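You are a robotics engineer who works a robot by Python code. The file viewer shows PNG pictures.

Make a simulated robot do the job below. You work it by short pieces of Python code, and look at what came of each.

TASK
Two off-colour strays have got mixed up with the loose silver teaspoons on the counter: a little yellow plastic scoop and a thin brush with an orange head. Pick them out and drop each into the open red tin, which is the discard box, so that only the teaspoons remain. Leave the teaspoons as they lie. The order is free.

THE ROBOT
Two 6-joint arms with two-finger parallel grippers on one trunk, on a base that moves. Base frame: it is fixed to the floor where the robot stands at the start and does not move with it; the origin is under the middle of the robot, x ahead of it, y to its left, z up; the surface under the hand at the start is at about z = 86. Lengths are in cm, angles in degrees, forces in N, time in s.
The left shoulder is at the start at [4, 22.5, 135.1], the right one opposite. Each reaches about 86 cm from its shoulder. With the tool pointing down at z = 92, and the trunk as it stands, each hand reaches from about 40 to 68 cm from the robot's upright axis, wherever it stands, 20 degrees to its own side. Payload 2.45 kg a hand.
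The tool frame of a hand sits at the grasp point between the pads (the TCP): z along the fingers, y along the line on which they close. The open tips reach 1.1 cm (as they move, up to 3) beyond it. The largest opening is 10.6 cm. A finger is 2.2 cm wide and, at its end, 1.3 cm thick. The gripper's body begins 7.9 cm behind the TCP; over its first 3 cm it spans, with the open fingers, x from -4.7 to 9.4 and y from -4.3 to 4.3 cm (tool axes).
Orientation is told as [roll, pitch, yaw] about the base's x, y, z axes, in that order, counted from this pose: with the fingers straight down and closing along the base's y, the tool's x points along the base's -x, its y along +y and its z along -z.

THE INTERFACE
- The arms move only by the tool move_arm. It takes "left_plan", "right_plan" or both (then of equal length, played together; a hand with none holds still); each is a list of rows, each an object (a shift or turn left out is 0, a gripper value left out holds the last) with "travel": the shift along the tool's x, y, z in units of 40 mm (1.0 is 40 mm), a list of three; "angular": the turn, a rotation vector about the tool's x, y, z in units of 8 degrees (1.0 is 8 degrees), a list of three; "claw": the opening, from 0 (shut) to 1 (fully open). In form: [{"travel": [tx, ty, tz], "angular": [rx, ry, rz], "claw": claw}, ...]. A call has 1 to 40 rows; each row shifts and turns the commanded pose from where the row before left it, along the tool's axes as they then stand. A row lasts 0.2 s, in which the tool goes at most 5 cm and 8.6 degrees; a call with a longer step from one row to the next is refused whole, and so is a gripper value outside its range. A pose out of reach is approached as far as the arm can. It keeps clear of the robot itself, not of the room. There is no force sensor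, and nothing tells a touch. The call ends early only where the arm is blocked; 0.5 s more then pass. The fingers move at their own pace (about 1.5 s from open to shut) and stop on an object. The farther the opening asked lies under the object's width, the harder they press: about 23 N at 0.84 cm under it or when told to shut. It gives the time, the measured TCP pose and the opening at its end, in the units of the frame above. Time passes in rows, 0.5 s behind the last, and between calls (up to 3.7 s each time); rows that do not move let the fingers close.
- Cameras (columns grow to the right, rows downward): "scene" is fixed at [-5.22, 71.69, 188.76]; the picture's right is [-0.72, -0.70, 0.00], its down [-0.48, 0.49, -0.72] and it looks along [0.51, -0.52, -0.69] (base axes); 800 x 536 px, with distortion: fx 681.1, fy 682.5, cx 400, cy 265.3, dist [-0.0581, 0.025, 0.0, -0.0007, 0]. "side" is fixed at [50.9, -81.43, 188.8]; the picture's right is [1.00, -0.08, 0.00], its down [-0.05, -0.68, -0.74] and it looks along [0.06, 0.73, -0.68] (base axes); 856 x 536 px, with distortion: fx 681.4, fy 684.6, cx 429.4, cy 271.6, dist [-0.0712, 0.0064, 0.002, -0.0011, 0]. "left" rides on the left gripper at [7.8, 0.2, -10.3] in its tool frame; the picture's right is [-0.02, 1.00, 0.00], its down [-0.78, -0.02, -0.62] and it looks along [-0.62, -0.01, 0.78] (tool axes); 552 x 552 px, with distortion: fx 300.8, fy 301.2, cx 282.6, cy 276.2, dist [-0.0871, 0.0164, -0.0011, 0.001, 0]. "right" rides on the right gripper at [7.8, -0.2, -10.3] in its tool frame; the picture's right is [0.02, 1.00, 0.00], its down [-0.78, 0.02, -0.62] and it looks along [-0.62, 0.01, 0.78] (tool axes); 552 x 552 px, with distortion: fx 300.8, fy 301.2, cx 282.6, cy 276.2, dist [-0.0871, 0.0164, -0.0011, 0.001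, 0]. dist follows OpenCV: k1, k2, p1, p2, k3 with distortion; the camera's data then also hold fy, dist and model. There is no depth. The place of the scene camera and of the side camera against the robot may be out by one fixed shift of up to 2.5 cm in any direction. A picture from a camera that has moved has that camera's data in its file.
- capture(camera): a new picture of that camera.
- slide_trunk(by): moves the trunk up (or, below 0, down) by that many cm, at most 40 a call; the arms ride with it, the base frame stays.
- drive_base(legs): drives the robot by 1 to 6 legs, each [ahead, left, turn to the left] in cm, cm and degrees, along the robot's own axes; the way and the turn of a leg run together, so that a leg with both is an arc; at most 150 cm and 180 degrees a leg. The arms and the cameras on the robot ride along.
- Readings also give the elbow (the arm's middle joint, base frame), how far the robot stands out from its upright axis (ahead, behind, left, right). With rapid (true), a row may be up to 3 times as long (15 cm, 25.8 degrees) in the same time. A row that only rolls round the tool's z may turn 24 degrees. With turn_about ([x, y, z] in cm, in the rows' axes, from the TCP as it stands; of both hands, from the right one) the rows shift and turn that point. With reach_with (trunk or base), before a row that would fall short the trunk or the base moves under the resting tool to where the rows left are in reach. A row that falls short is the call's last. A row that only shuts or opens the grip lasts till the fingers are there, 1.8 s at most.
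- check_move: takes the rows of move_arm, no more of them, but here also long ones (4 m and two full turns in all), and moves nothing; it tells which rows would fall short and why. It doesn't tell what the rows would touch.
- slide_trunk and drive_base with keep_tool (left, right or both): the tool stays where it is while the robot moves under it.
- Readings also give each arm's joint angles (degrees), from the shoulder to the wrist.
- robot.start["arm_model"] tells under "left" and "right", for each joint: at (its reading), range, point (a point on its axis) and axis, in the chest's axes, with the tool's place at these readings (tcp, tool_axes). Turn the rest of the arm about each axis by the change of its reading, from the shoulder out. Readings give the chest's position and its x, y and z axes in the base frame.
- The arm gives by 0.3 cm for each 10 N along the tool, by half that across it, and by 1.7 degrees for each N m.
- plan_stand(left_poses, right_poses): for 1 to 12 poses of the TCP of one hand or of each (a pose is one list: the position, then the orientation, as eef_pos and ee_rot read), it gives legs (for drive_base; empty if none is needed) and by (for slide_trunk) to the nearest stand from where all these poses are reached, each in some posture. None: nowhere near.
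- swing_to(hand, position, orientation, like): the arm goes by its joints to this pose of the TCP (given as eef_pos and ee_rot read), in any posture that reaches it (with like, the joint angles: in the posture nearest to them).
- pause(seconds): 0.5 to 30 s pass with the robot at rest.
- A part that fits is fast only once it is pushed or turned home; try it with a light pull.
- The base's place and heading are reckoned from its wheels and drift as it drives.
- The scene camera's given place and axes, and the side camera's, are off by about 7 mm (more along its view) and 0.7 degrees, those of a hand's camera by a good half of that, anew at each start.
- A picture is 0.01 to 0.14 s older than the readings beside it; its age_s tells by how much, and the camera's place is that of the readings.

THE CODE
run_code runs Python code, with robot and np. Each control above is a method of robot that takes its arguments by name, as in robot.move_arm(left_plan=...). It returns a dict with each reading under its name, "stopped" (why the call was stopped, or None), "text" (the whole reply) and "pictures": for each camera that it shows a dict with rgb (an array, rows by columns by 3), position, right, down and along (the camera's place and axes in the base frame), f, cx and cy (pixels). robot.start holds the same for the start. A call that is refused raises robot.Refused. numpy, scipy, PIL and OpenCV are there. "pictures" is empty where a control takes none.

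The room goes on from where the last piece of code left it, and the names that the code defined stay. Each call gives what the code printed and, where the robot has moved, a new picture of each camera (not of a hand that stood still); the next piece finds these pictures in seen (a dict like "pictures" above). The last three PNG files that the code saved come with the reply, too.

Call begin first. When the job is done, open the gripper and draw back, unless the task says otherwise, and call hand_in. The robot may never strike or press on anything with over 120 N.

Request:
begin()

```text
The code runs in /workdir/runs/start0.
time_s: 0.0
left_eef_pos: [50.89, 19.01, 125.75]
left_ee_rot: [0.0, 0.0, 0.0]
left_grip_width: 10.6
left_joint angles: [150.3, -5.8, 0.0, 92.5, 6.0, -57.8, -0.3]
left_elbow: [22.98, 19.01, 161.5]
right_eef_pos: [41.09, -17.66, 130.55]
right_ee_rot: [0.0, 0.2, 0.0]
right_grip_width: 10.58
right_joint angles: [169.6, -11.8, 0.0, 110.9, 13.5, -59.4, -4.8]
right_elbow: [12.64, -15.93, 165.94]
trunk travel left (down, up): [-46.2, 4.3]
robot x, y, heading: [-0.27, -0.18, -0.0]
stands out: [55.6, 33.6, 38.9, 38.9]
chest position: [0.08, 0.06, 135.02]
chest axes: [[1.0, 0.0, -0.0001], [0.0, 1.0, 0.0001], [0.0001, -0.0001, 1.0]]
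at 0 s; pictures: scene, right, left, side
```

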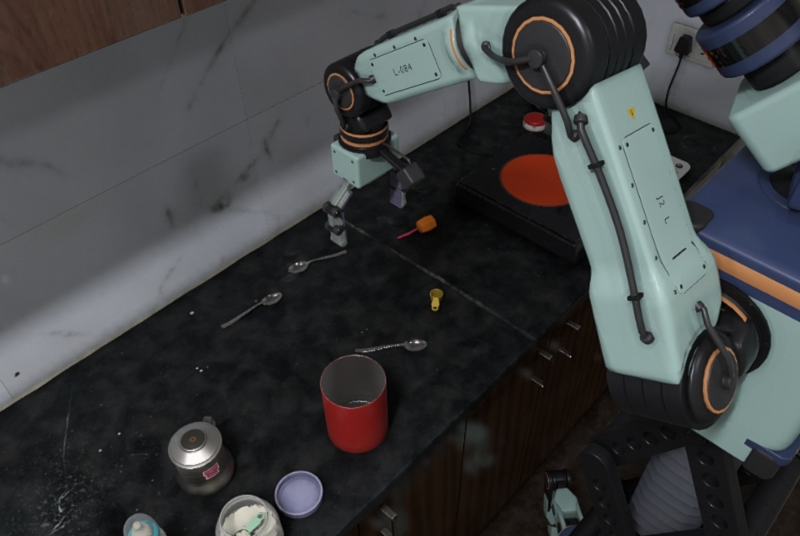

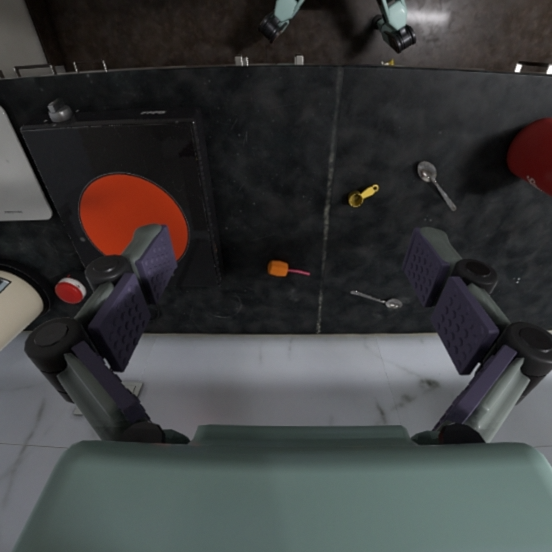

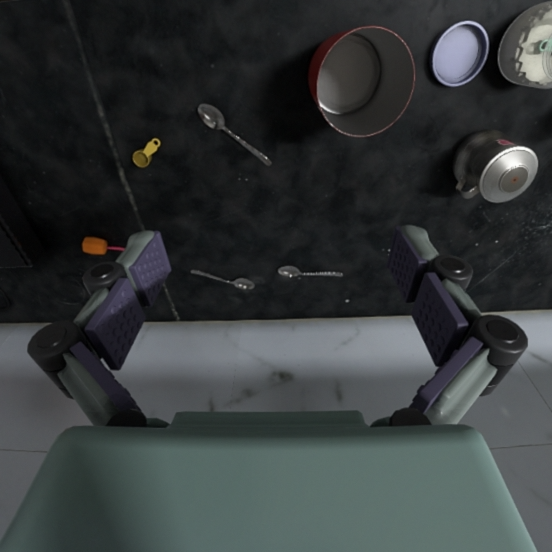

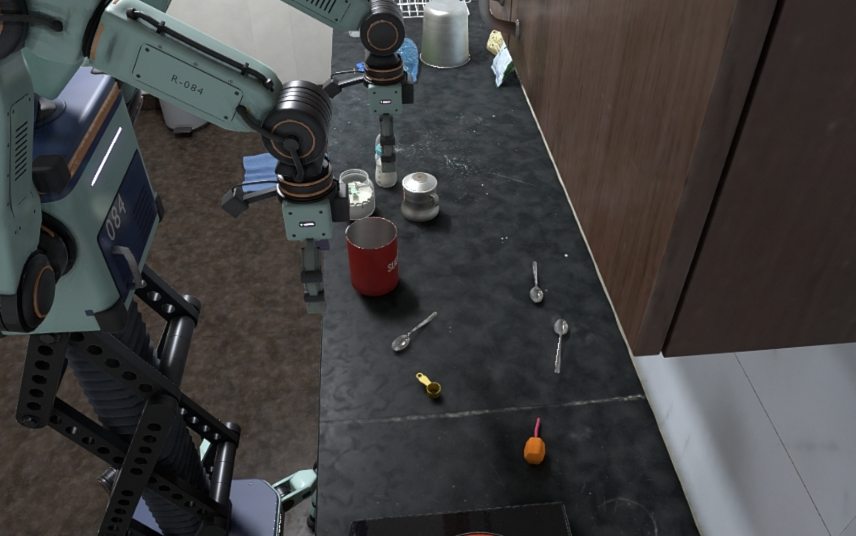

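```python
import cv2, os
from PIL import Image
from scipy.spatial.transform import Rotation as Rot
print(robot.start.keys())
S=robot.start['pictures']
for k,p in S.items():
    print(k,{a:(b if a!='rgb' else b.shape) for a,b in p.items()})
print(robot.start['arm_model'])
def Kd(p):
    K=np.array([[p['f'],0,p['cx']],[0,p.get('fy',p['f']),p['cy']],[0,0,1]],float)
    return K,np.array(p.get('dist',[0]*5),float)
def ray(p,uv):
    K,d=Kd(p)
    n=cv2.undistortPointsIter(np.array([[uv]],float),K,d,None,None,(3,100,1e-9))[0,0]
    v=n[0]*np.array(p['right'])+n[1]*np.array(p['down'])+np.array(p['along'])
    return np.array(p['position'],float),v/np.linalg.norm(v)
def onz(p,uv,z):
    o,v=ray(p,uv); return o+v*(z-o[2])/v[2]
def proj(p,X):
    K,d=Kd(p); X=np.atleast_2d(X)-np.array(p['position'])
    C=X@np.array([p['right'],p['down'],p['along']]).T
    return cv2.projectPoints(C.astype(float),np.zeros(3),np.zeros(3),K,d)[0][:,0]
def tri(obs):
    A=np.zeros((3,3));b=np.zeros(3);R=[]
    for p,uv in obs:
        o,v=ray(p,uv);M=np.eye(3)-np.outer(v,v);A+=M;b+=M@o;R.append((M,o))
    X=np.linalg.solve(A,b)
    return X,[round(float(np.linalg.norm(M@(X-o))),2) for M,o in R]
def crop(p,box,s,name):
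    im=Image.fromarray(p['rgb']).crop(box); im=im.resize((im.width*s,im.height*s),Image.BICUBIC); im.save(name)
np.set_printoptions(precision=2,suppress=True)
print('scoop bowl',tri([(S['scene'],(436,294)),(S['side'],(433,388)),(S['left'],(141,158)),(S['right'],(356,200))]))
print('scoop tip',tri([(S['scene'],(435,309)),(S['side'],(420,376)),(S['left'],(156,141)),(S['right'],(376,187))]))
print('brush head',tri([(S['scene'],(426,224)),(S['side'],(535,450)),(S['left'],(94,245)),(S['right'],(278,268))]))
print('brush tip',tri([(S['scene'],(398,237)),(S['side'],(539,419)),(S['right'],(310,274))]))
print('tin',tri([(S['scene'],(353,380)),(S['side'],(372,234)),(S['left'],(365,81))]))
crop(S['side'],(340,200,620,480),3,'a.png');crop(S['scene'],(200,180,480,470),3,'b.png');crop(S['left'],(60,10,430,310),3,'c.png')
```

```text
dict_keys(['stopped', 'text', 'time_s', 'left_eef_pos', 'left_ee_rot', 'left_grip_width', 'left_joint angles', 'left_elbow', 'right_eef_pos', 'right_ee_rot', 'right_grip_width', 'right_joint angles', 'right_elbow', 'trunk travel left (down, up)', 'robot x, y, heading', 'stands out', 'chest position', 'chest axes', 'pictures', 'arm_model'])
scene {'position': array([ -5.22,  71.69, 188.76]), 'right': array([-0.7165, -0.6976,  0.    ]), 'down': array([-0.4812,  0.4942, -0.724 ]), 'along': array([ 0.5051, -0.5188, -0.6898]), 'f': 681.1, 'cx': 400.0, 'cy': 265.3, 'fy': 682.5, 'dist': array([-0.0581,  0.025 ,  0.    , -0.0007,  0.    ]), 'model': 'radial', 'age_s': 0.023, 'rgb': (536, 800, 3)}
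right {'position': array([ 33.45, -17.81, 140.84]), 'right': array([-2.040e-02,  9.998e-01, -4.000e-04]), 'down': array([0.7853, 0.0162, 0.6188]), 'along': array([ 0.6188,  0.0123, -0.7855]), 'f': 300.8, 'cx': 282.6, 'cy': 276.2, 'fy': 301.2, 'dist': array([-0.0871,  0.0164, -0.0011,  0.001 ,  0.    ]), 'model': 'radial', 'age_s': 0.022, 'rgb': (552, 552, 3)}
left {'position': array([ 43.01,  19.06, 136.14]), 'right': array([ 2.100e-02,  9.998e-01, -5.000e-04]), 'down': array([ 0.7838, -0.0161,  0.6208]), 'along': array([ 0.6207, -0.0134, -0.784 ]), 'f': 300.8, 'cx': 282.6, 'cy': 276.2, 'fy': 301.2, 'dist': array([-0.0871,  0.0164, -0.0011,  0.001 ,  0.    ]), 'model': 'radial', 'age_s': 0.049, 'rgb': (552, 552, 3)}
side {'position': array([ 50.9 , -81.43, 188.8 ]), 'right': array([ 0.9971, -0.0761,  0.    ]), 'down': array([-0.0516, -0.6753, -0.7358]), 'along': array([ 0.056 ,  0.7336, -0.6773]), 'f': 681.4, 'cx': 429.4, 'cy': 271.6, 'fy': 684.6, 'dist': array([-0.0712,  0.0064,  0.002 , -0.0011,  0.    ]), 'model': 'radial', 'age_s': 0.044, 'rgb': (536, 856, 3)}
{'left': {'at': [150.34, -5.85, 0.0, 92.53, 6.01, -57.82, -0.31], 'range': [[-66.0, 170.0], [-23.0, 147.0], [0.0, 0.0], [2.0, 144.0], [-164.0, 164.0], [-115.0, 115.0], [-172.0, 172.0]], 'point': [[3.99, 15.51, 0.0], [3.99, 22.51, 0.0], [8.79, 21.52, 8.43], [22.6, 19.2, 26.62], [32.72, 18.94, 23.78], [50.85, 19.04, 12.37], [50.85, 19.03, 6.87]], 'axis': [[0.0, -1.0, 0.0001], [-0.869, 0.0, 0.4949], [0.0, 0.0, 0.0], [0.0504, 0.9948, 0.0885], [-0.8464, -0.0045, 0.5326], [0.0053, -1.0, 0.0001], [0.0, 0.0001, 1.0]], 'slides': [False, False, False, False, False, False, False], 'tcp': [50.85, 19.03, -9.33], 'tool_axes': [[-1.0, 0.0, 0.0], [0.0, 1.0, -0.0001], [0.0, -0.0001, -1.0]]}, 'right': {'at': [169.6, -11.76, 0.0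, 110.89, 13.51, -59.38, -4.84], 'range': [[-66.0, 170.0], [-23.0, 147.0], [0.0, 0.0], [2.0, 144.0], [-164.0, 164.0], [-115.0, 115.0], [-172.0, 172.0]], 'point': [[3.99, -15.49, 0.0], [3.99, -22.49, 0.0], [5.72, -20.5, 9.39], [12.69, -15.86, 30.77], [22.86, -16.02, 28.11], [41.19, -17.58, 17.15], [41.17, -17.58, 11.65]], 'axis': [[0.0, -1.0, 0.0001], [0.9836, 0.0, -0.1805], [0.0, 0.0, 0.0], [-0.0368, 0.979, -0.2005], [0.8559, -0.0727, -0.512], [-0.0848, -0.9964, -0.0002], [-0.0031, 0.0005, -1.0]], 'slides': [False, False, False, False, False, False, False], 'tcp': [41.12, -17.57, -4.55], 'tool_axes': [[-1.0, 0.0004, 0.0031], [0.0004, 1.0, 0.0005], [-0.0031, 0.0005, -1.0]]}}
scoop bowl (array([57.1 , -3.59, 87.74]), [0.45, 0.41, 0.58, 0.39])
scoop tip (array([54.65, -0.41, 87.58]), [0.34, 0.66, 0.64, 0.61])
brush head (array([ 73.41, -18.25,  87.81]), [0.51, 0.47, 0.73, 0.42])
brush tip (array([ 75.9 , -11.01,  86.69]), [0.4, 0.23, 0.54])
tin (array([46.91, 28.36, 98.64]), [0.55, 0.45, 0.97])
at 0 s; pictures: a.png, b.png, c.png
```

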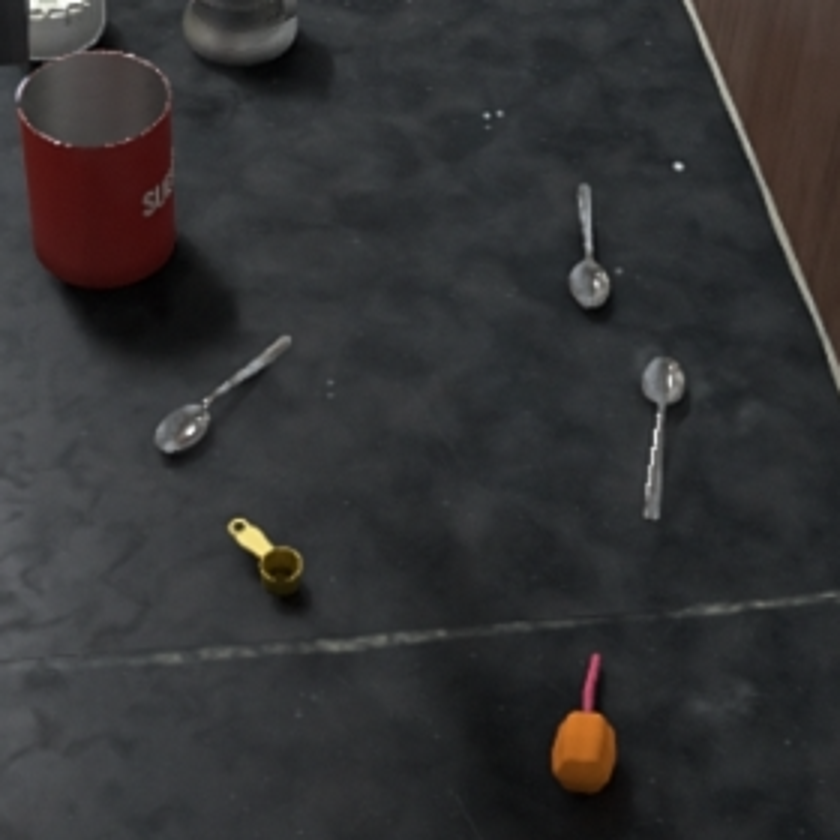

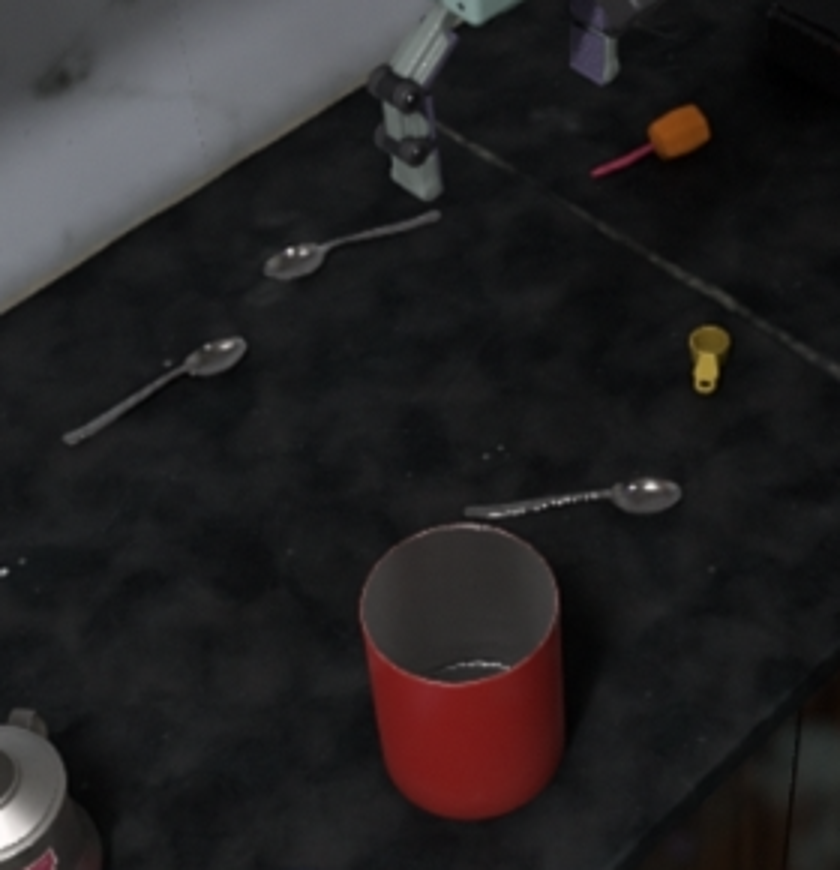

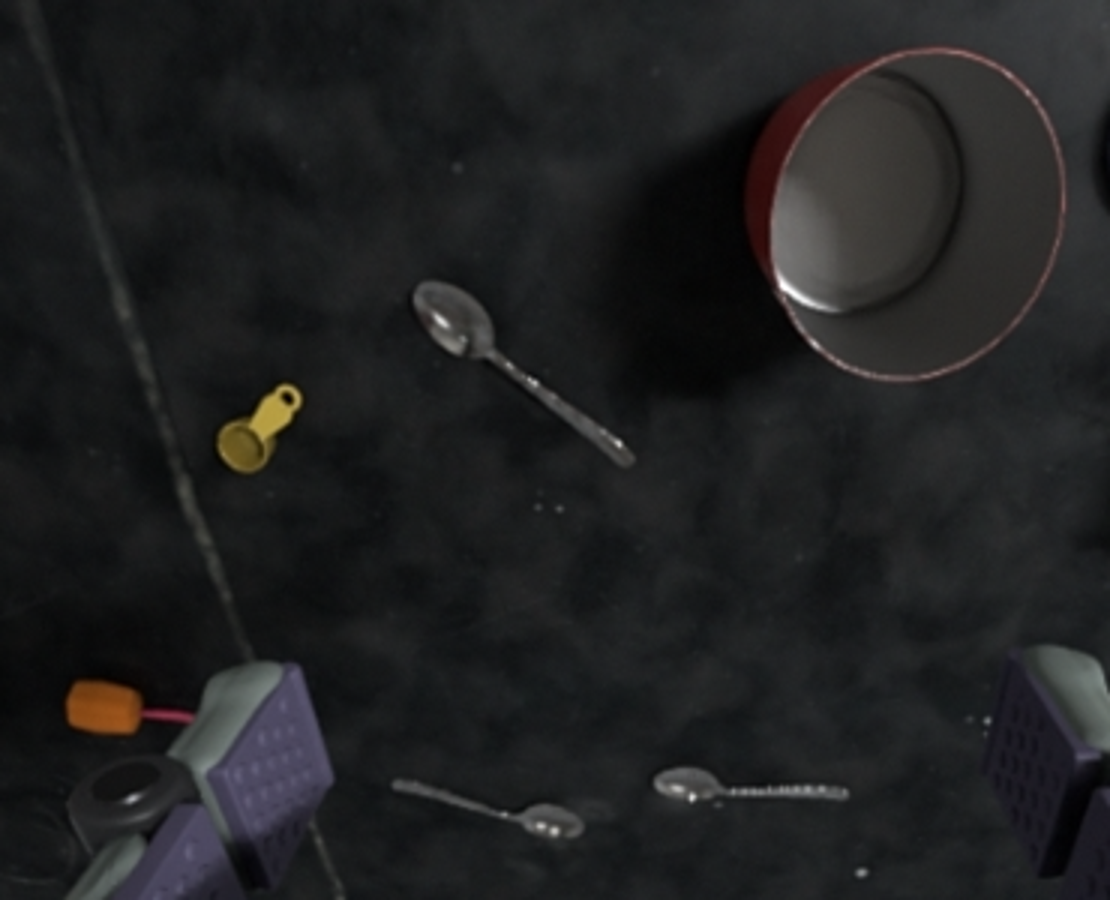

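```python
def plane(p,a,b):
    o,v=ray(p,a);_,w=ray(p,b);n=np.cross(v,w);return o,n/np.linalg.norm(n)
o,n=plane(S['scene'],(0,87),(180,17))
for uv in [(636,355),(580,230),(520,80)]:
    o2,v=ray(S['side'],uv); t=((o-o2)@n)/(v@n); print('cab',o2+t*v)
for uv in [(697,535),(648,396),(636,355)]: print('back',onz(S['side'],uv,86))
for uv in [(317,500),(322,330)]: print('front',onz(S['side'],uv,86))
for uv in [(353,523),(566,504)]: print('hob',onz(S['side'],uv,92))
print(tri([(S['scene'],(457,181)),(S['side'],(566,504))]))
R0=np.diag([-1.,1,-1])
def Rm(rpy): return Rot.from_euler('xyz',rpy,degrees=True).as_matrix()@R0
def rpy(R): return Rot.from_matrix(R@R0.T).as_euler('xyz',degrees=True)
state=dict(robot.start)
def rows_to(hand,pos,ori,claw=None,step=3.0,astep=6.0,frm=None):
    p0,o0=(state[hand+'_eef_pos'],state[hand+'_ee_rot']) if frm is None else frm
    p0=np.array(p0,float);Ra=Rm(o0);Rb=Rm(ori);pos=np.array(pos,float)
    rv=Rot.from_matrix(Ra.T@Rb).as_rotvec()
    n=int(max(1,np.ceil(np.linalg.norm(pos-p0)/step),np.ceil(np.degrees(np.linalg.norm(rv))/astep)))
    rows=[];R=Ra.copy()
    for i in range(n):
        r={'travel':list(map(float,R.T@(pos-p0)/n/4)),'angular':list(map(float,np.degrees(rv)/n/8))}
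        if claw is not None:r['claw']=claw
        rows.append(r);R=R@Rot.from_rotvec(rv/n).as_matrix()
    return rows
def chk(hand,pos,ori):
    r=robot.check_move(**{hand+'_plan':rows_to(hand,pos,ori,step=5,astep=8)}); print(hand,pos,ori,'->',r['text'])
chk('left',[57,-3.6,87.5],[0,0,-53])
chk('right',[57,-3.6,87.5],[0,0,-53])
chk('right',[73.4,-18.2,87.5],[0,0,70])
chk('right',[47,28.4,103],[0,0,0])
chk('left',[47,28.4,103],[0,0,0])
```

```text
cab [ 65.04 -56.4  158.2 ]
cab [ 64.47 -44.78 158.23]
cab [ 64.41 -21.02 157.77]
back [ 97.31 -34.82  86.  ]
back [97.7  -7.35 86.  ]
back [98.38  2.63 86.  ]
front [ 36.78 -23.69  86.  ]
front [36.21 14.12 86.  ]
hob [ 43.18 -31.26  92.  ]
hob [ 75.94 -30.73  92.  ]
(array([ 75.86, -30.89,  92.31]), [0.0, 0.0])
left [57, -3.6, 87.5] [0, 0, -53] -> left hand would fall short: row 3, 4, 5, 6, 7, 8 (row 3: the arm would meet the robot's body; short by 2.9 cm and 3.0 degrees; no clear posture reaches the last pose from here; it does with the base 0.0 cm ahead and -10.0 to the left and the trunk moved by -15.0; it does with the tool turned by [-24.0, -18.0, 0.0] degrees about the base axes; with reach_with the robot looks for a place from which the rows are in reach)
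right [57, -3.6, 87.5] [0, 0, -53] -> right hand would fall short: row 2, 3, 4, 5, 6, 7, 8, 9, 10 (row 2: the arm would meet the robot's body; short by 3.6 cm and 4.0 degrees; another posture of the arm reaches the last pose; with reach_with the robot looks for a place from which the rows are in reach)
right [73.4, -18.2, 87.5] [0, 0, 70] -> right hand would fall short: row 9, 10, 11 (row 9: the arm is stretched; short by 2.5 cm and 3.0 degrees; no clear posture reaches the last pose from here; it does with the base 10.0 cm ahead and 0.0 to the left and the trunk moved by -30.0; with reach_with the robot looks for a place from which the rows are in reach)
right [47, 28.4, 103] [0, 0, 0] -> right hand would fall short: row 1, 2, 3, 4, 5, 6, 7, 8, 9, 10, 11 (row 1: the arm would meet the robot's body; short by 2.7 cm and 0.0 degrees; no clear posture reaches the last pose from here; it does with the base 0.0 cm ahead and 45.0 to the left; with reach_with the robot looks for a place from which the rows are in reach)
left [47, 28.4, 103] [0, 0, 0] -> every row is in reach
at 0 s; pictures: scene, side
```

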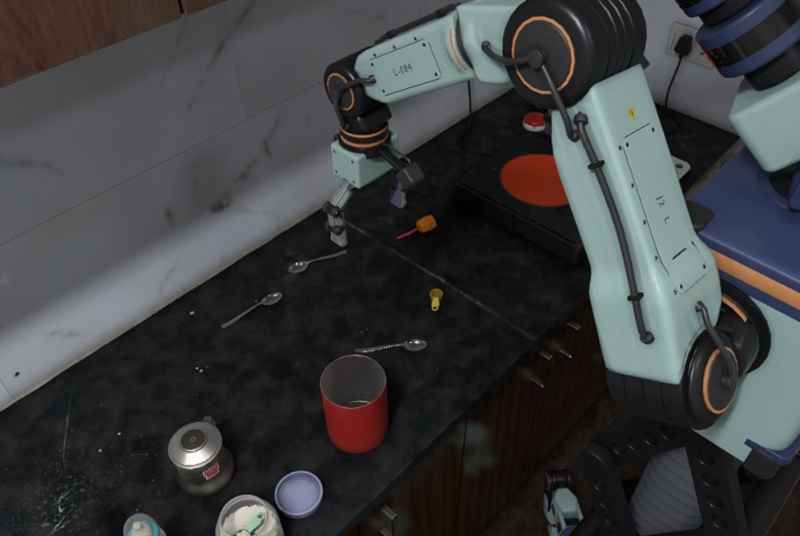

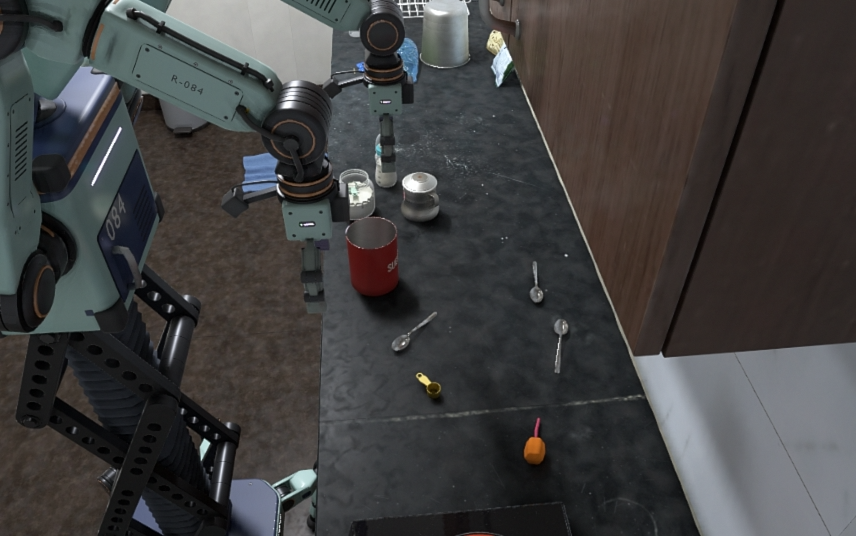

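```python
crop(S['right'],(220,0,450,90),5,'a.png');crop(S['side'],(130,400,380,536),4,'b.png');crop(S['scene'],(440,300,700,536),4,'c.png')
for uv in [(272,38),(402,50)]: print(onz(S['right'],uv,5),onz(S['right'],uv,10))
print(onz(S['side'],(315,480),10),onz(S['side'],(315,480),5))
for ps in ([[73.4,-18.2,87.5,0,0,71]],[[73.4,-18.2,87.5,0,-15,71]],[[57,-3.6,87.5,0,0,-53]],[[47,28.4,103,0,0,0]],[[57,-3.6,87.5,0,0,-53],[47,28.4,103,0,0,0]]):
    for h in ('left','right'):
        try:
            r=robot.plan_stand(**{h+'_poses':ps}); print(h,ps,r['text'] if r else r)
        except Exception as e: print(e)
```

```text
[ 29.89 -21.89   5.  ] [ 30.02 -21.74  10.  ]
[31.9  26.78  5.  ] [31.96 25.14 10.  ]
[25.5  25.45 10.  ] [24.79 28.44  5.  ]
left [[73.4, -18.2, 87.5, 0, 0, 71]] legs: [[-7.5, -22.5, 0.0], [0.0, 0.0, -60.0]]
by: -20.0
right [[73.4, -18.2, 87.5, 0, 0, 71]] legs: [[-7.5, -7.5, 0.0], [0.0, 0.0, 60.0]]
by: -20.0
left [[73.4, -18.2, 87.5, 0, -15, 71]] legs: [[-7.5, -22.5, 0.0], [0.0, 0.0, -60.0]]
by: -20.0
right [[73.4, -18.2, 87.5, 0, -15, 71]] legs: [[-7.5, -22.5, 0.0], [0.0, 0.0, 60.0]]
by: -20.0
left [[57, -3.6, 87.5, 0, 0, -53]] legs: [[-7.5, -7.5, 0.0], [0.0, 0.0, -30.0]]
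by: -20.0
right [[57, -3.6, 87.5, 0, 0, -53]] legs: [[-7.5, 7.5, 0.0], [0.0, 0.0, 30.0]]
by: -20.0
left [[47, 28.4, 103, 0, 0, 0]] legs: []
by: 0.0
right [[47, 28.4, 103, 0, 0, 0]] legs: [[-7.5, 15.0, 0.0], [0.0, 0.0, 30.0]]
by: 0.0
left [[57, -3.6, 87.5, 0, 0, -53], [47, 28.4, 103, 0, 0, 0]] legs: [[-7.5, -15.0, 0.0], [0.0, 0.0, -15.0]]
by: -20.0
right [[57, -3.6, 87.5, 0, 0, -53], [47, 28.4, 103, 0, 0, 0]] legs: [[-7.5, 15.0, 0.0], [0.0, 0.0, 30.0]]
by: -20.0
at 0 s; pictures: scene, side, a.png, b.png, c.png
```

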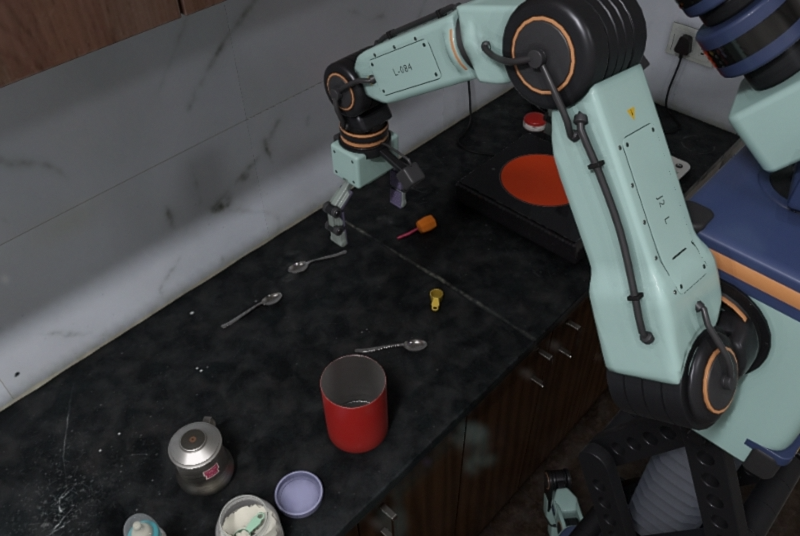

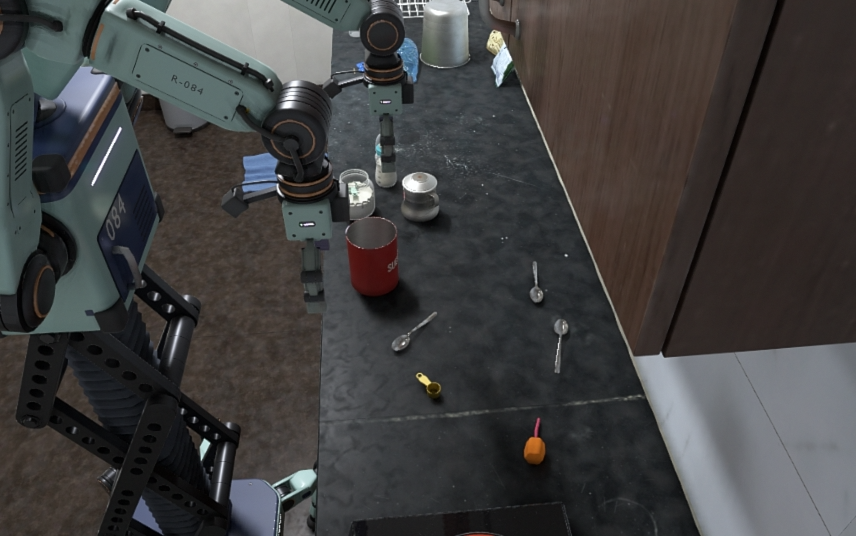

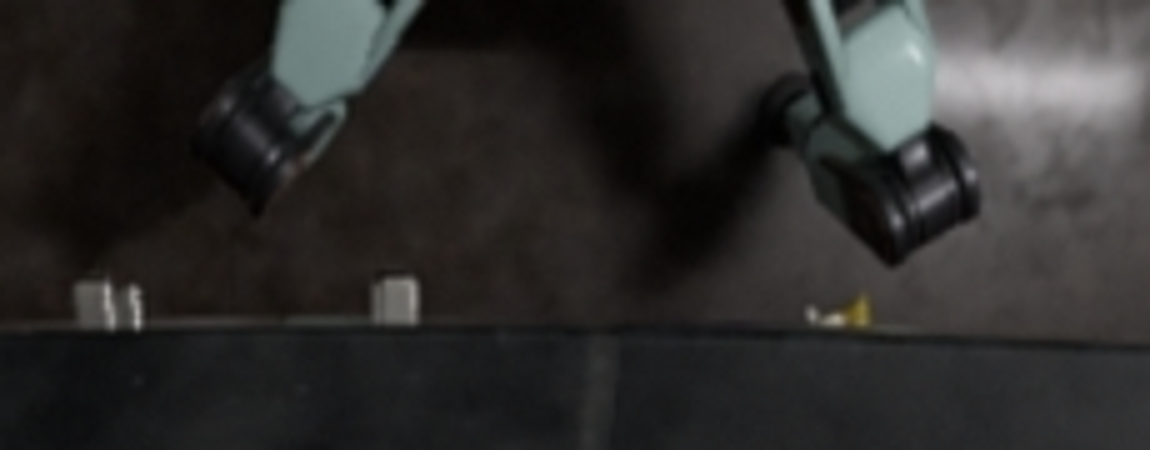

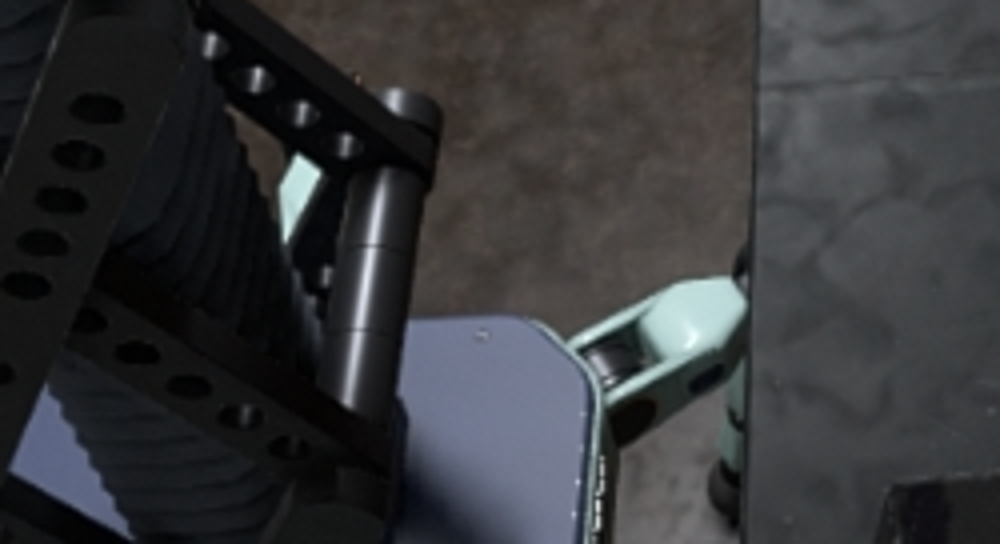

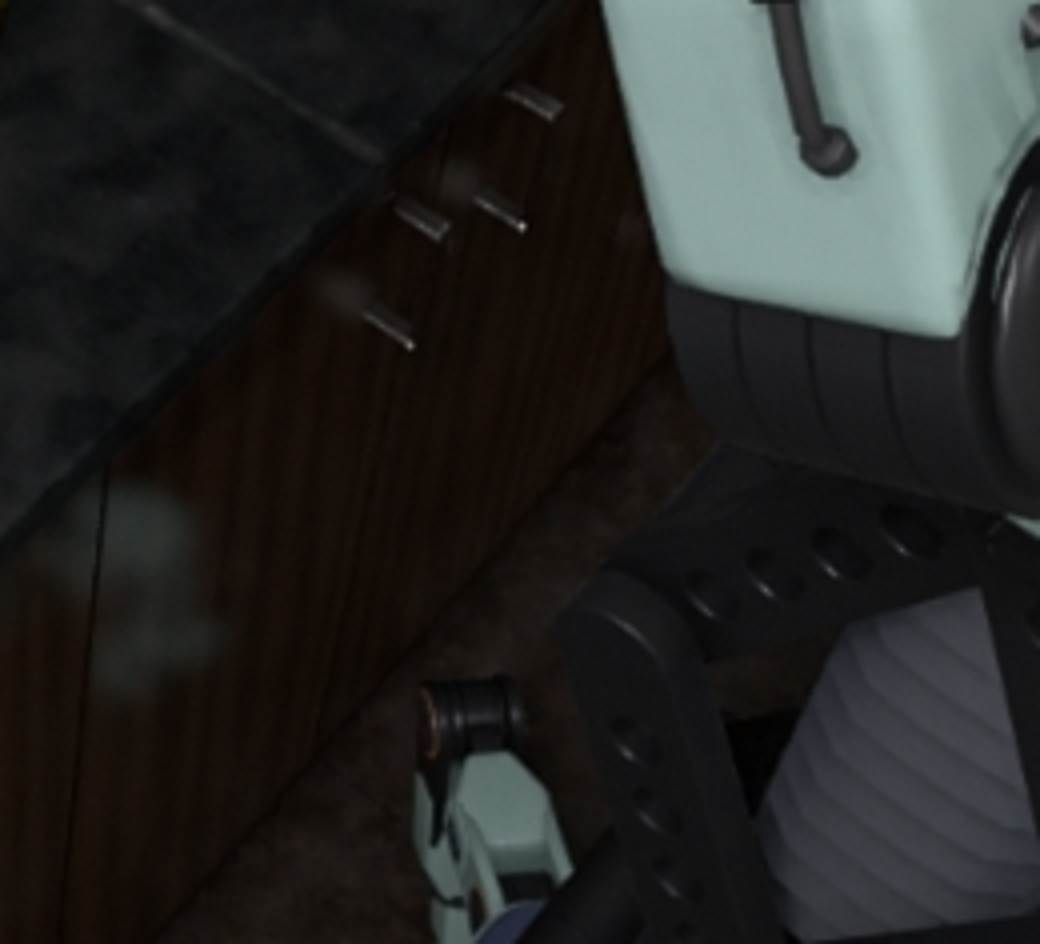

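```python
ps=[[73.4,-18.2,89.3,0,0,71],[73.4,-18.2,104,0,0,71],[57,-3.6,89,0,0,-53],[57,-3.6,104,0,0,-53],[47,28.4,103,0,0,50],[47,28.4,112,0,0,50]]
print(robot.plan_stand(right_poses=ps)['text'])
ps[2][5]=127;ps[3][5]=127
print(robot.plan_stand(right_poses=ps)['text'])
print('corner',onz(S['scene'],(515,90),86),onz(S['scene'],(740,137),86))
# record the teaspoons' start places
SP={'A':[((426,344),(357,350)),],}
print('spoonA',tri([(S['scene'],(416,345)),(S['side'],(401,342)),(S['left'],(211,116))]),tri([(S['scene'],(356,350)),(S['side'],(436,313)),(S['left'],(270,164))]))
print('spoonB',tri([(S['scene'],(298,267)),(S['side'],(561,327)),(S['left'],(244,284))]),tri([(S['scene'],(346,252)),(S['side'],(557,372)),(S['left'],(191,272))]))
print('spoonC',tri([(S['scene'],(272,299)),(S['side'],(536,295)),(S['left'],(289,271))]),tri([(S['scene'],(222,327)),(S['side'],(535,262)),(S['left'],(343,274))]))
```

```text
legs: None
by: None
legs: None
by: None
corner [ 98.54 -84.64  86.  ] [  38.28 -108.49   86.  ]
spoonA (array([51.66,  8.55, 86.95]), [0.31, 0.52, 0.64]) (array([59.53, 16.99, 85.84]), [0.31, 0.35, 0.61])
spoonB (array([84.75, 10.35, 86.6 ]), [0.47, 0.25, 0.67]) (array([81.51, -0.66, 86.09]), [0.44, 0.29, 0.65])
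spoonC (array([81.52, 20.1 , 86.33]), [0.42, 0.27, 0.63]) (array([83.54, 31.66, 85.23]), [0.26, 0.35, 0.59])
at 0 s; pictures: scene, side
```

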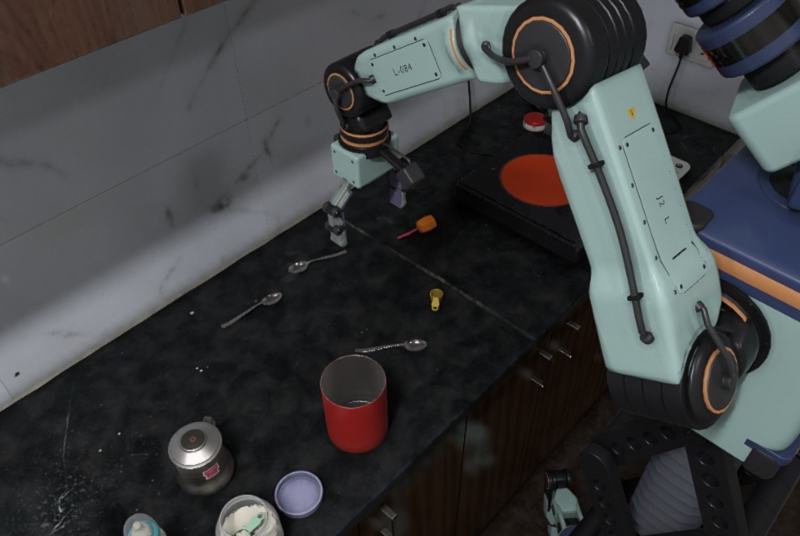

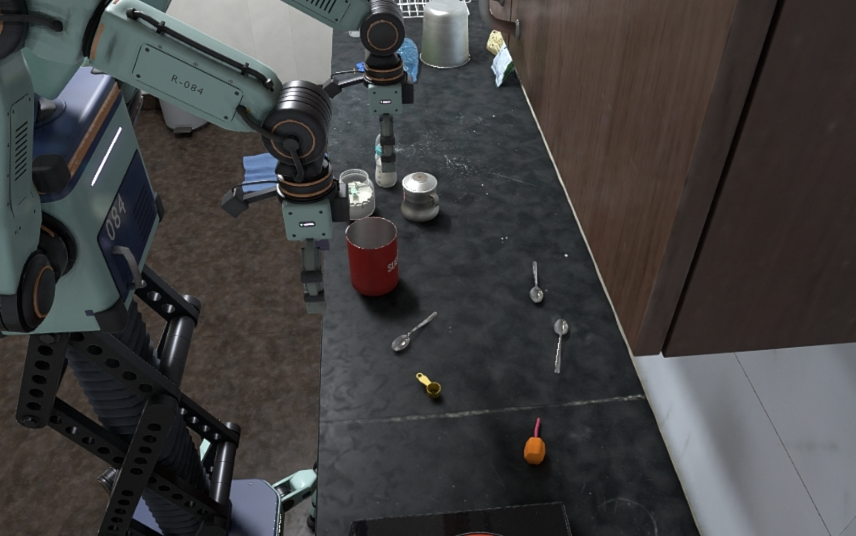

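```python
from scipy.optimize import least_squares
AM=robot.start['arm_model']
def fk(h,q):
    m=AM[h];R=np.eye(3);t=np.zeros(3);pts=[]
    for i in range(7):
        p=np.array(m['point'][i]);pts.append(R@p+t)
        a=np.array(m['axis'][i])
        if np.linalg.norm(a)<.5: continue
        Ri=Rot.from_rotvec(a/np.linalg.norm(a)*np.radians(q[i]-m['at'][i])).as_matrix()
        t=t+R@(p-Ri@p);R=R@Ri
    return R@np.array(m['tcp'])+t,R@np.array(m['tool_axes']).T,np.array(pts)
idx=[0,1,3,4,5,6]
def ik(h,pos,ori,stand,q0=None):
    x,y,hd,z=stand;Rc=Rot.from_euler('z',hd,degrees=True).as_matrix();c=np.array([x,y,z])
    P=Rc.T@(np.array(pos)-c);Rt=Rc.T@Rm(ori);rg=np.array(AM[h]['range'])[idx]
    q0=np.array(AM[h]['at'] if q0 is None else q0)
    def f(v):
        q=np.zeros(7);q[idx]=v;p,R,_=fk(h,q)
        return np.r_[p-P,30*Rot.from_matrix(Rt.T@R).as_rotvec()]
    r=least_squares(f,np.clip(q0[idx],rg[:,0]+.1,rg[:,1]-.1),bounds=(rg[:,0],rg[:,1]))
    q=np.zeros(7);q[idx]=r.x
    return q,np.linalg.norm(r.fun),Rc@fk(h,q)[2][3]+c
for stand in [(-7.8,-7.7,60,115),(-7.8,-7.7,60,120),(-7.8,0,60,118),(-7.8,7.5,30,118)]:
    print(stand)
    for p in [[73.4,-18.2,89.3,0,0,71],[73.4,-18.2,100,0,0,71],[66,-15,104,0,0,60],[57,-3.6,89,0,0,-53],[57,-3.6,89,0,0,127],[57,-3.6,104,0,0,-53],[47,28.4,103,0,0,50],[47,28.4,112,0,0,50]]:
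        q,e,el=ik('right',p[:3],p[3:],stand);print('  ',p,q.round(0),round(e,2),el.round(0))
```

```text
(-7.8, -7.7, 60, 115)
   [73.4, -18.2, 89.3, 0, 0, 71] [154.  81.   0.  53. -67. -74. -49.] 0.0 [ 44. -27. 118.]
   [73.4, -18.2, 100, 0, 0, 71] [170.  78.   0.  52. -74. -89. -48.] 0.01 [ 43. -28. 121.]
   [66, -15, 104, 0, 0, 60] [170.  72.   0.  60. -69. -95. -28.] 4.5 [ 43. -27. 125.]
   [57, -3.6, 89, 0, 0, -53] [170.  87.   0.  97. -88. -82. 120.] 1.95 [ 43. -29. 116.]
   [57, -3.6, 89, 0, 0, 127] [170.  87.   0.  97. -88. -82. -60.] 1.95 [ 43. -29. 116.]
   [57, -3.6, 104, 0, 0, -53] [170.  63.   0.  89. -62. -85. 112.] 3.94 [ 41. -25. 129.]
   [47, 28.4, 103, 0, 0, 50] [135.   9.   0.  70.  -7. -65.   7.] 0.0 [ 30.   4. 135.]
   [47, 28.4, 112, 0, 0, 50] [139.   8.   0.  61.  -6. -78.   6.] 0.0 [ 29.   3. 137.]
(-7.8, -7.7, 60, 120)
   [73.4, -18.2, 89.3, 0, 0, 71] [133.  75.   0.  50. -48. -63. -55.] 0.0 [ 45. -24. 123.]
   [73.4, -18.2, 100, 0, 0, 71] [168.  82.   0.  54. -77. -85. -47.] 0.0 [ 43. -28. 124.]
   [66, -15, 104, 0, 0, 60] [170.  77.   0.  64. -74. -92. -26.] 4.5 [ 43. -28. 127.]
   [57, -3.6, 89, 0, 0, -53] [164.  90.   0.  97. -92. -75. 120.] 1.1 [ 43. -29. 119.]
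   [57, -3.6, 89, 0, 0, 127] [164.  90.   0.  97. -92. -75. -60.] 1.09 [ 43. -29. 119.]
   [57, -3.6, 104, 0, 0, -53] [170.  70.   0.  93. -70. -83. 116.] 3.36 [ 43. -27. 130.]
   [47, 28.4, 103, 0, 0, 50] [131.   9.   0.  72.  -7. -58.   7.] 0.0 [ 31.   5. 139.]
   [47, 28.4, 112, 0, 0, 50] [137.   8.   0.  67.  -6. -70.   6.] 0.0 [ 30.   3. 142.]
(-7.8, 0, 60, 118)
   [73.4, -18.2, 89.3, 0, 0, 71] [162.  90.   0.  43. -76. -78. -59.] 0.57 [ 43. -22. 117.]
   [73.4, -18.2, 100, 0, 0, 71] [170.  83.   0.  40. -78. -91. -61.] 1.27 [ 43. -21. 122.]
   [66, -15, 104, 0, 0, 60] [170.  78.   0.  47. -73. -99. -42.] 6.74 [ 43. -20. 124.]
   [57, -3.6, 89, 0, 0, -53] [165.  90.   0.  88. -89. -82. 111.] 6.64 [ 43. -22. 117.]
   [57, -3.6, 89, 0, 0, 127] [165.  90.   0.  88. -89. -82. -69.] 6.63 [ 43. -22. 117.]
   [57, -3.6, 104, 0, 0, -53] [170.  71.   0.  82. -69. -92. 105.] 8.51 [ 43. -19. 128.]
   [47, 28.4, 103, 0, 0, 50] [143.  18.   0.  90. -17. -54.  10.] 0.0 [ 33.   5. 141.]
   [47, 28.4, 112, 0, 0, 50] [150.  16.   0.  84. -15. -66.   8.] 0.0 [ 30.   3. 144.]
(-7.8, 7.5, 30, 118)
   [73.4, -18.2, 89.3, 0, 0, 71] [ 89.  37.   0.  11.   1. -76. -78.] 2.51 [ 39. -14. 115.]
   [73.4, -18.2, 100, 0, 0, 71] [101.  37.   0.  11.  -6. -85. -77.] 2.29 [ 39. -14. 120.]
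   [66, -15, 104, 0, 0, 60] [132.  39.   0.  54. -26. -73. -53.] 0.0 [ 35. -17. 133.]
   [57, -3.6, 89, 0, 0, -53] [128.  31.   0.  86. -28. -41.  80.] 0.0 [ 36. -13. 133.]
   [57, -3.6, 89, 0, 0, 127] [ 128.   31.    0.   86.  -28.  -41. -100.] 0.0 [ 36. -13. 133.]
   [57, -3.6, 104, 0, 0, -53] [146.  31.   0.  85. -29. -60.  80.] 0.0 [ 31. -15. 139.]
   [47, 28.4, 103, 0, 0, 50] [133. -17.   0.  70.  13. -62. -14.] 0.0 [ 24.  11. 137.]
   [47, 28.4, 112, 0, 0, 50] [138. -15.   0.  63.  12. -74. -13.] 0.0 [ 23.   9. 139.]
at 0 s; pictures: none, as the robot has not moved
```

```python
def upd(r,show=True):
    state.update({k:v for k,v in r.items() if k not in('pictures','text')})
    if show: print({k:r.get(k) for k in ('stopped','time_s','right_eef_pos','right_ee_rot','right_grip_width','right_joint angles','right_elbow','left_eef_pos','robot x, y, heading','chest position')})
    if r.get('stopped'): print(r['text'])
    return r
r=upd(robot.drive_base(legs=[[-8,0,0],[0,5,0],[0,0,30]]))
print(r['text'])
```

```text
{'stopped': None, 'time_s': 6.8, 'right_eef_pos': [36.33, 11.17, 130.52], 'right_ee_rot': [0.0, 0.2, 31.0], 'right_grip_width': 10.58, 'right_joint angles': [169.6, -11.8, 0.0, 110.9, 13.6, -59.4, -4.9], 'right_elbow': [10.96, -1.86, 165.67], 'left_eef_pos': [26.02, 47.7, 125.66], 'robot x, y, heading': [-7.6, 5.33, 30.9], 'chest position': [-7.94, 5.27, 135.12]}
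time_s: 6.8
left_eef_pos: [26.02, 47.7, 125.66]
left_ee_rot: [0.0, 0.0, 30.9]
left_grip_width: 10.6
left_joint angles: [150.4, -5.8, 0.0, 92.6, 6.0, -57.8, -0.3]
left_elbow: [1.65, 33.11, 161.59]
right_eef_pos: [36.33, 11.17, 130.52]
right_ee_rot: [0.0, 0.2, 31.0]
right_grip_width: 10.58
right_joint angles: [169.6, -11.8, 0.0, 110.9, 13.6, -59.4, -4.9]
right_elbow: [10.96, -1.86, 165.67]
trunk travel left (down, up): [-46.2, 4.3]
robot x, y, heading: [-7.6, 5.33, 30.9]
stands out: [55.7, 33.1, 38.9, 38.8]
chest position: [-7.94, 5.27, 135.12]
chest axes: [[0.8577, 0.5142, -0.0009], [-0.5142, 0.8577, -0.0007], [0.0004, 0.0011, 1.0]]
at 7 s; pictures: scene, right, left, side
```

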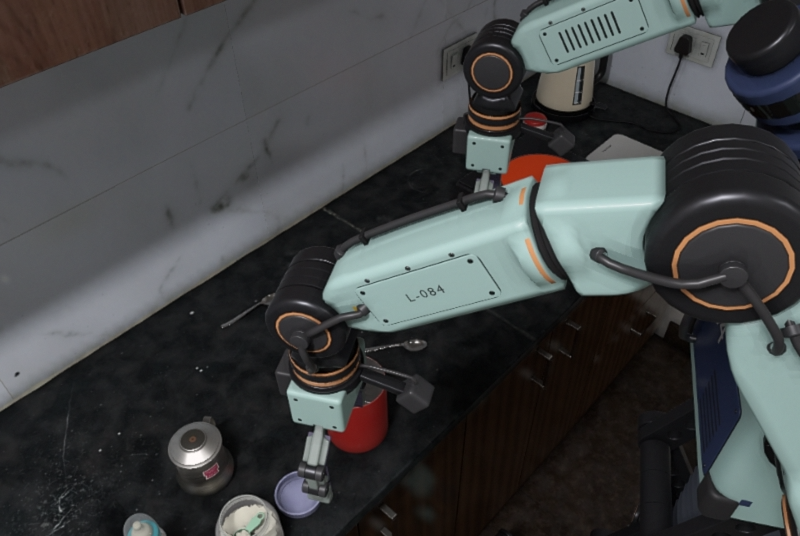

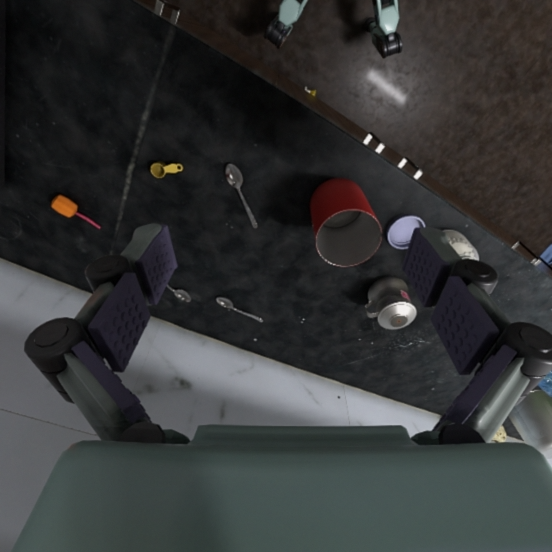

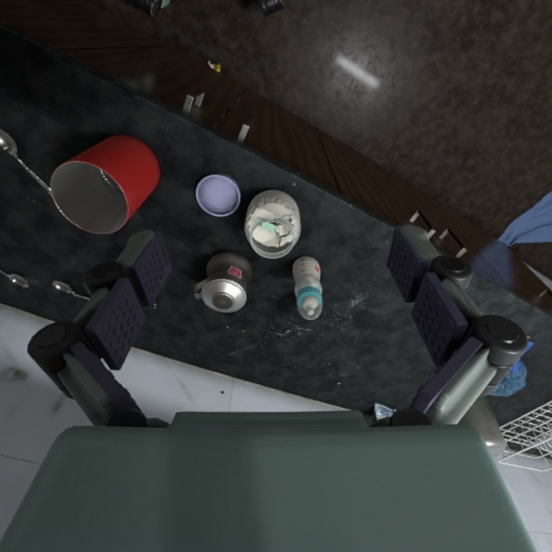

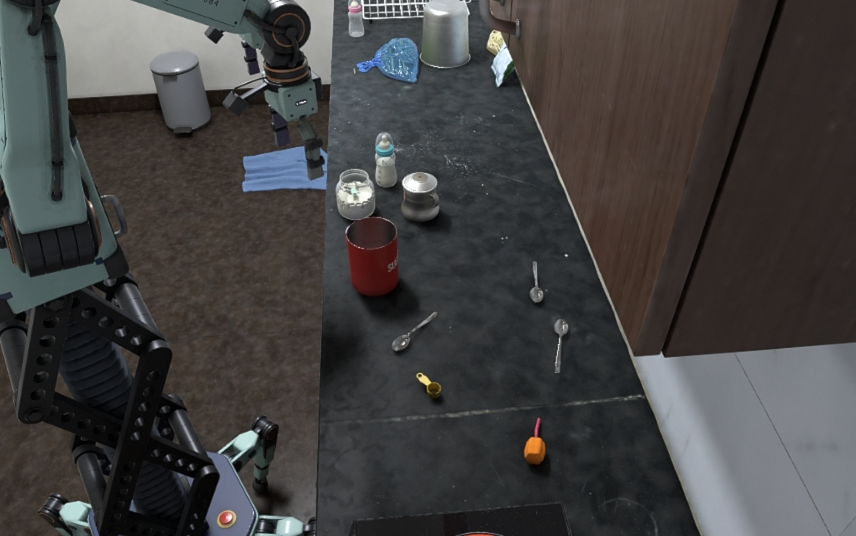

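```python
V1=dict(seen)
upd(robot.slide_trunk(by=-14))
def go(pos,ori,claw=None,step=2.5,astep=6,hand='right',show=True):
    rows=rows_to(hand,pos,ori,claw,step,astep)
    c=robot.check_move(**{hand+'_plan':rows})
    if 'every row is in reach' not in c['text']:
        print('NOT MOVED',c['text']); return None
    return upd(robot.move_arm(**{hand+'_plan':rows}),show)
r=go([54,-2,106],[0,0,30])
V2=robot.capture(camera='right')['pictures']['right']
```

```text
{'stopped': None, 'time_s': 9.1, 'right_eef_pos': [36.31, 11.22, 116.46], 'right_ee_rot': [0.1, 0.1, 31.0], 'right_grip_width': 10.58, 'right_joint angles': [169.6, -11.8, 0.0, 110.8, 13.6, -59.4, -4.9], 'right_elbow': [11.02, -1.82, 151.68], 'left_eef_pos': [25.83, 47.45, 111.83], 'robot x, y, heading': [-7.6, 5.33, 30.9], 'chest position': [-8.01, 5.04, 120.93]}
{'stopped': None, 'time_s': 11.8, 'right_eef_pos': [54.16, -2.13, 105.91], 'right_ee_rot': [0.0, 0.4, 30.0], 'right_grip_width': 10.58, 'right_joint angles': [146.8, 27.1, 0.0, 92.3, -27.7, -55.1, 2.2], 'right_elbow': [30.56, -15.54, 143.79], 'left_eef_pos': [25.9, 47.51, 111.65], 'robot x, y, heading': [-7.6, 5.33, 30.9], 'chest position': [-8.01, 5.04, 121.07]}
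at 12 s; pictures: scene, right, left, side
```

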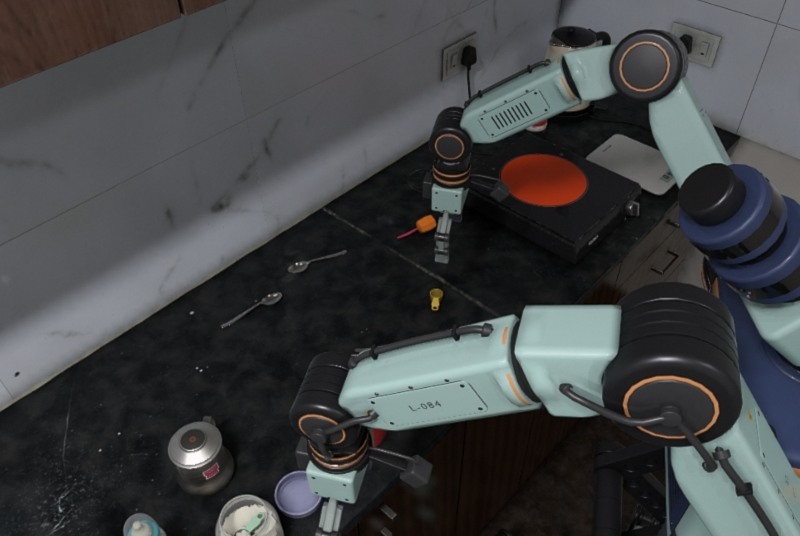

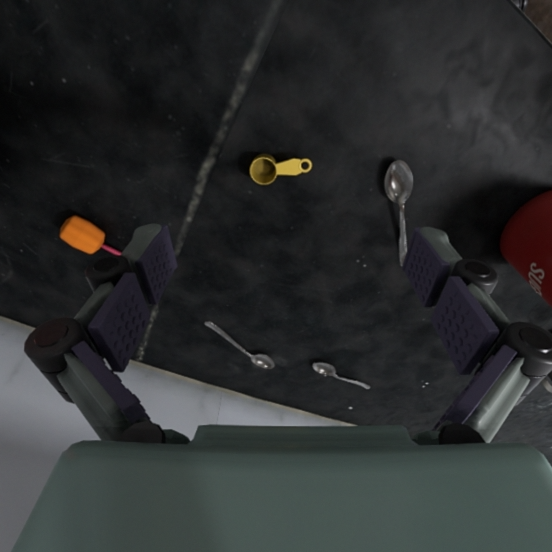

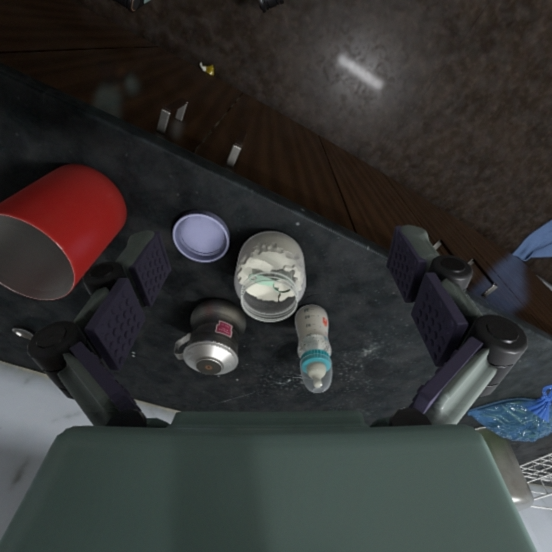

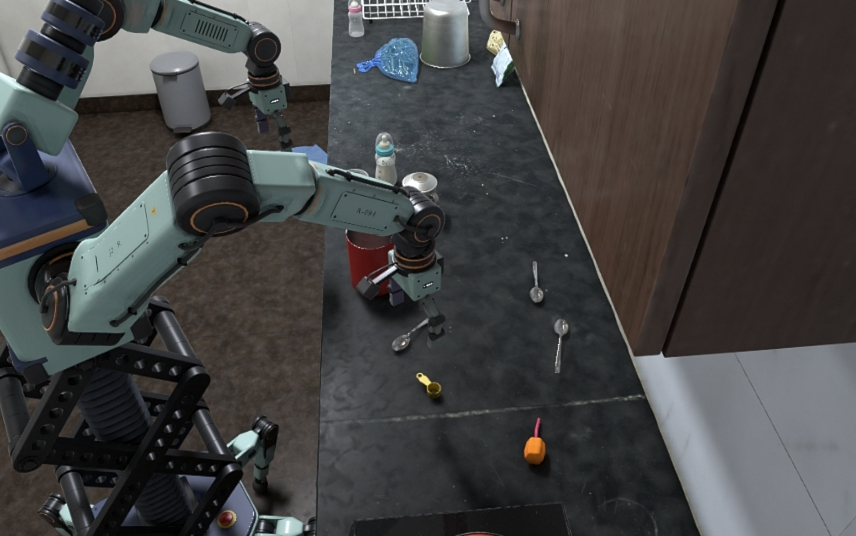

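```python
print(onz(V2,(263,170),88),onz(V2,(306,165),88))
r=go([57,-3.6,97],[0,0,-53],claw=0.55)
V3=robot.capture(camera='right')['pictures']['right']
crop(V2,(230,130,330,210),8,'a.png');crop(V3,(180,120,400,340),4,'b.png')
```

```text
[56.54 -2.68 88.  ] [54.03  0.52 88.  ]
{'stopped': None, 'time_s': 15.0, 'right_eef_pos': [57.07, -3.47, 97.18], 'right_ee_rot': [-0.1, 0.0, -53.2], 'right_grip_width': 5.78, 'right_joint angles': [133.8, 29.2, 0.0, 86.7, -27.5, -46.7, 81.8], 'right_elbow': [34.5, -14.21, 138.64], 'left_eef_pos': [25.9, 47.49, 111.61], 'robot x, y, heading': [-7.6, 5.33, 30.9], 'chest position': [-7.93, 5.12, 120.98]}
at 15 s; pictures: scene, right, side, a.png, b.png
```

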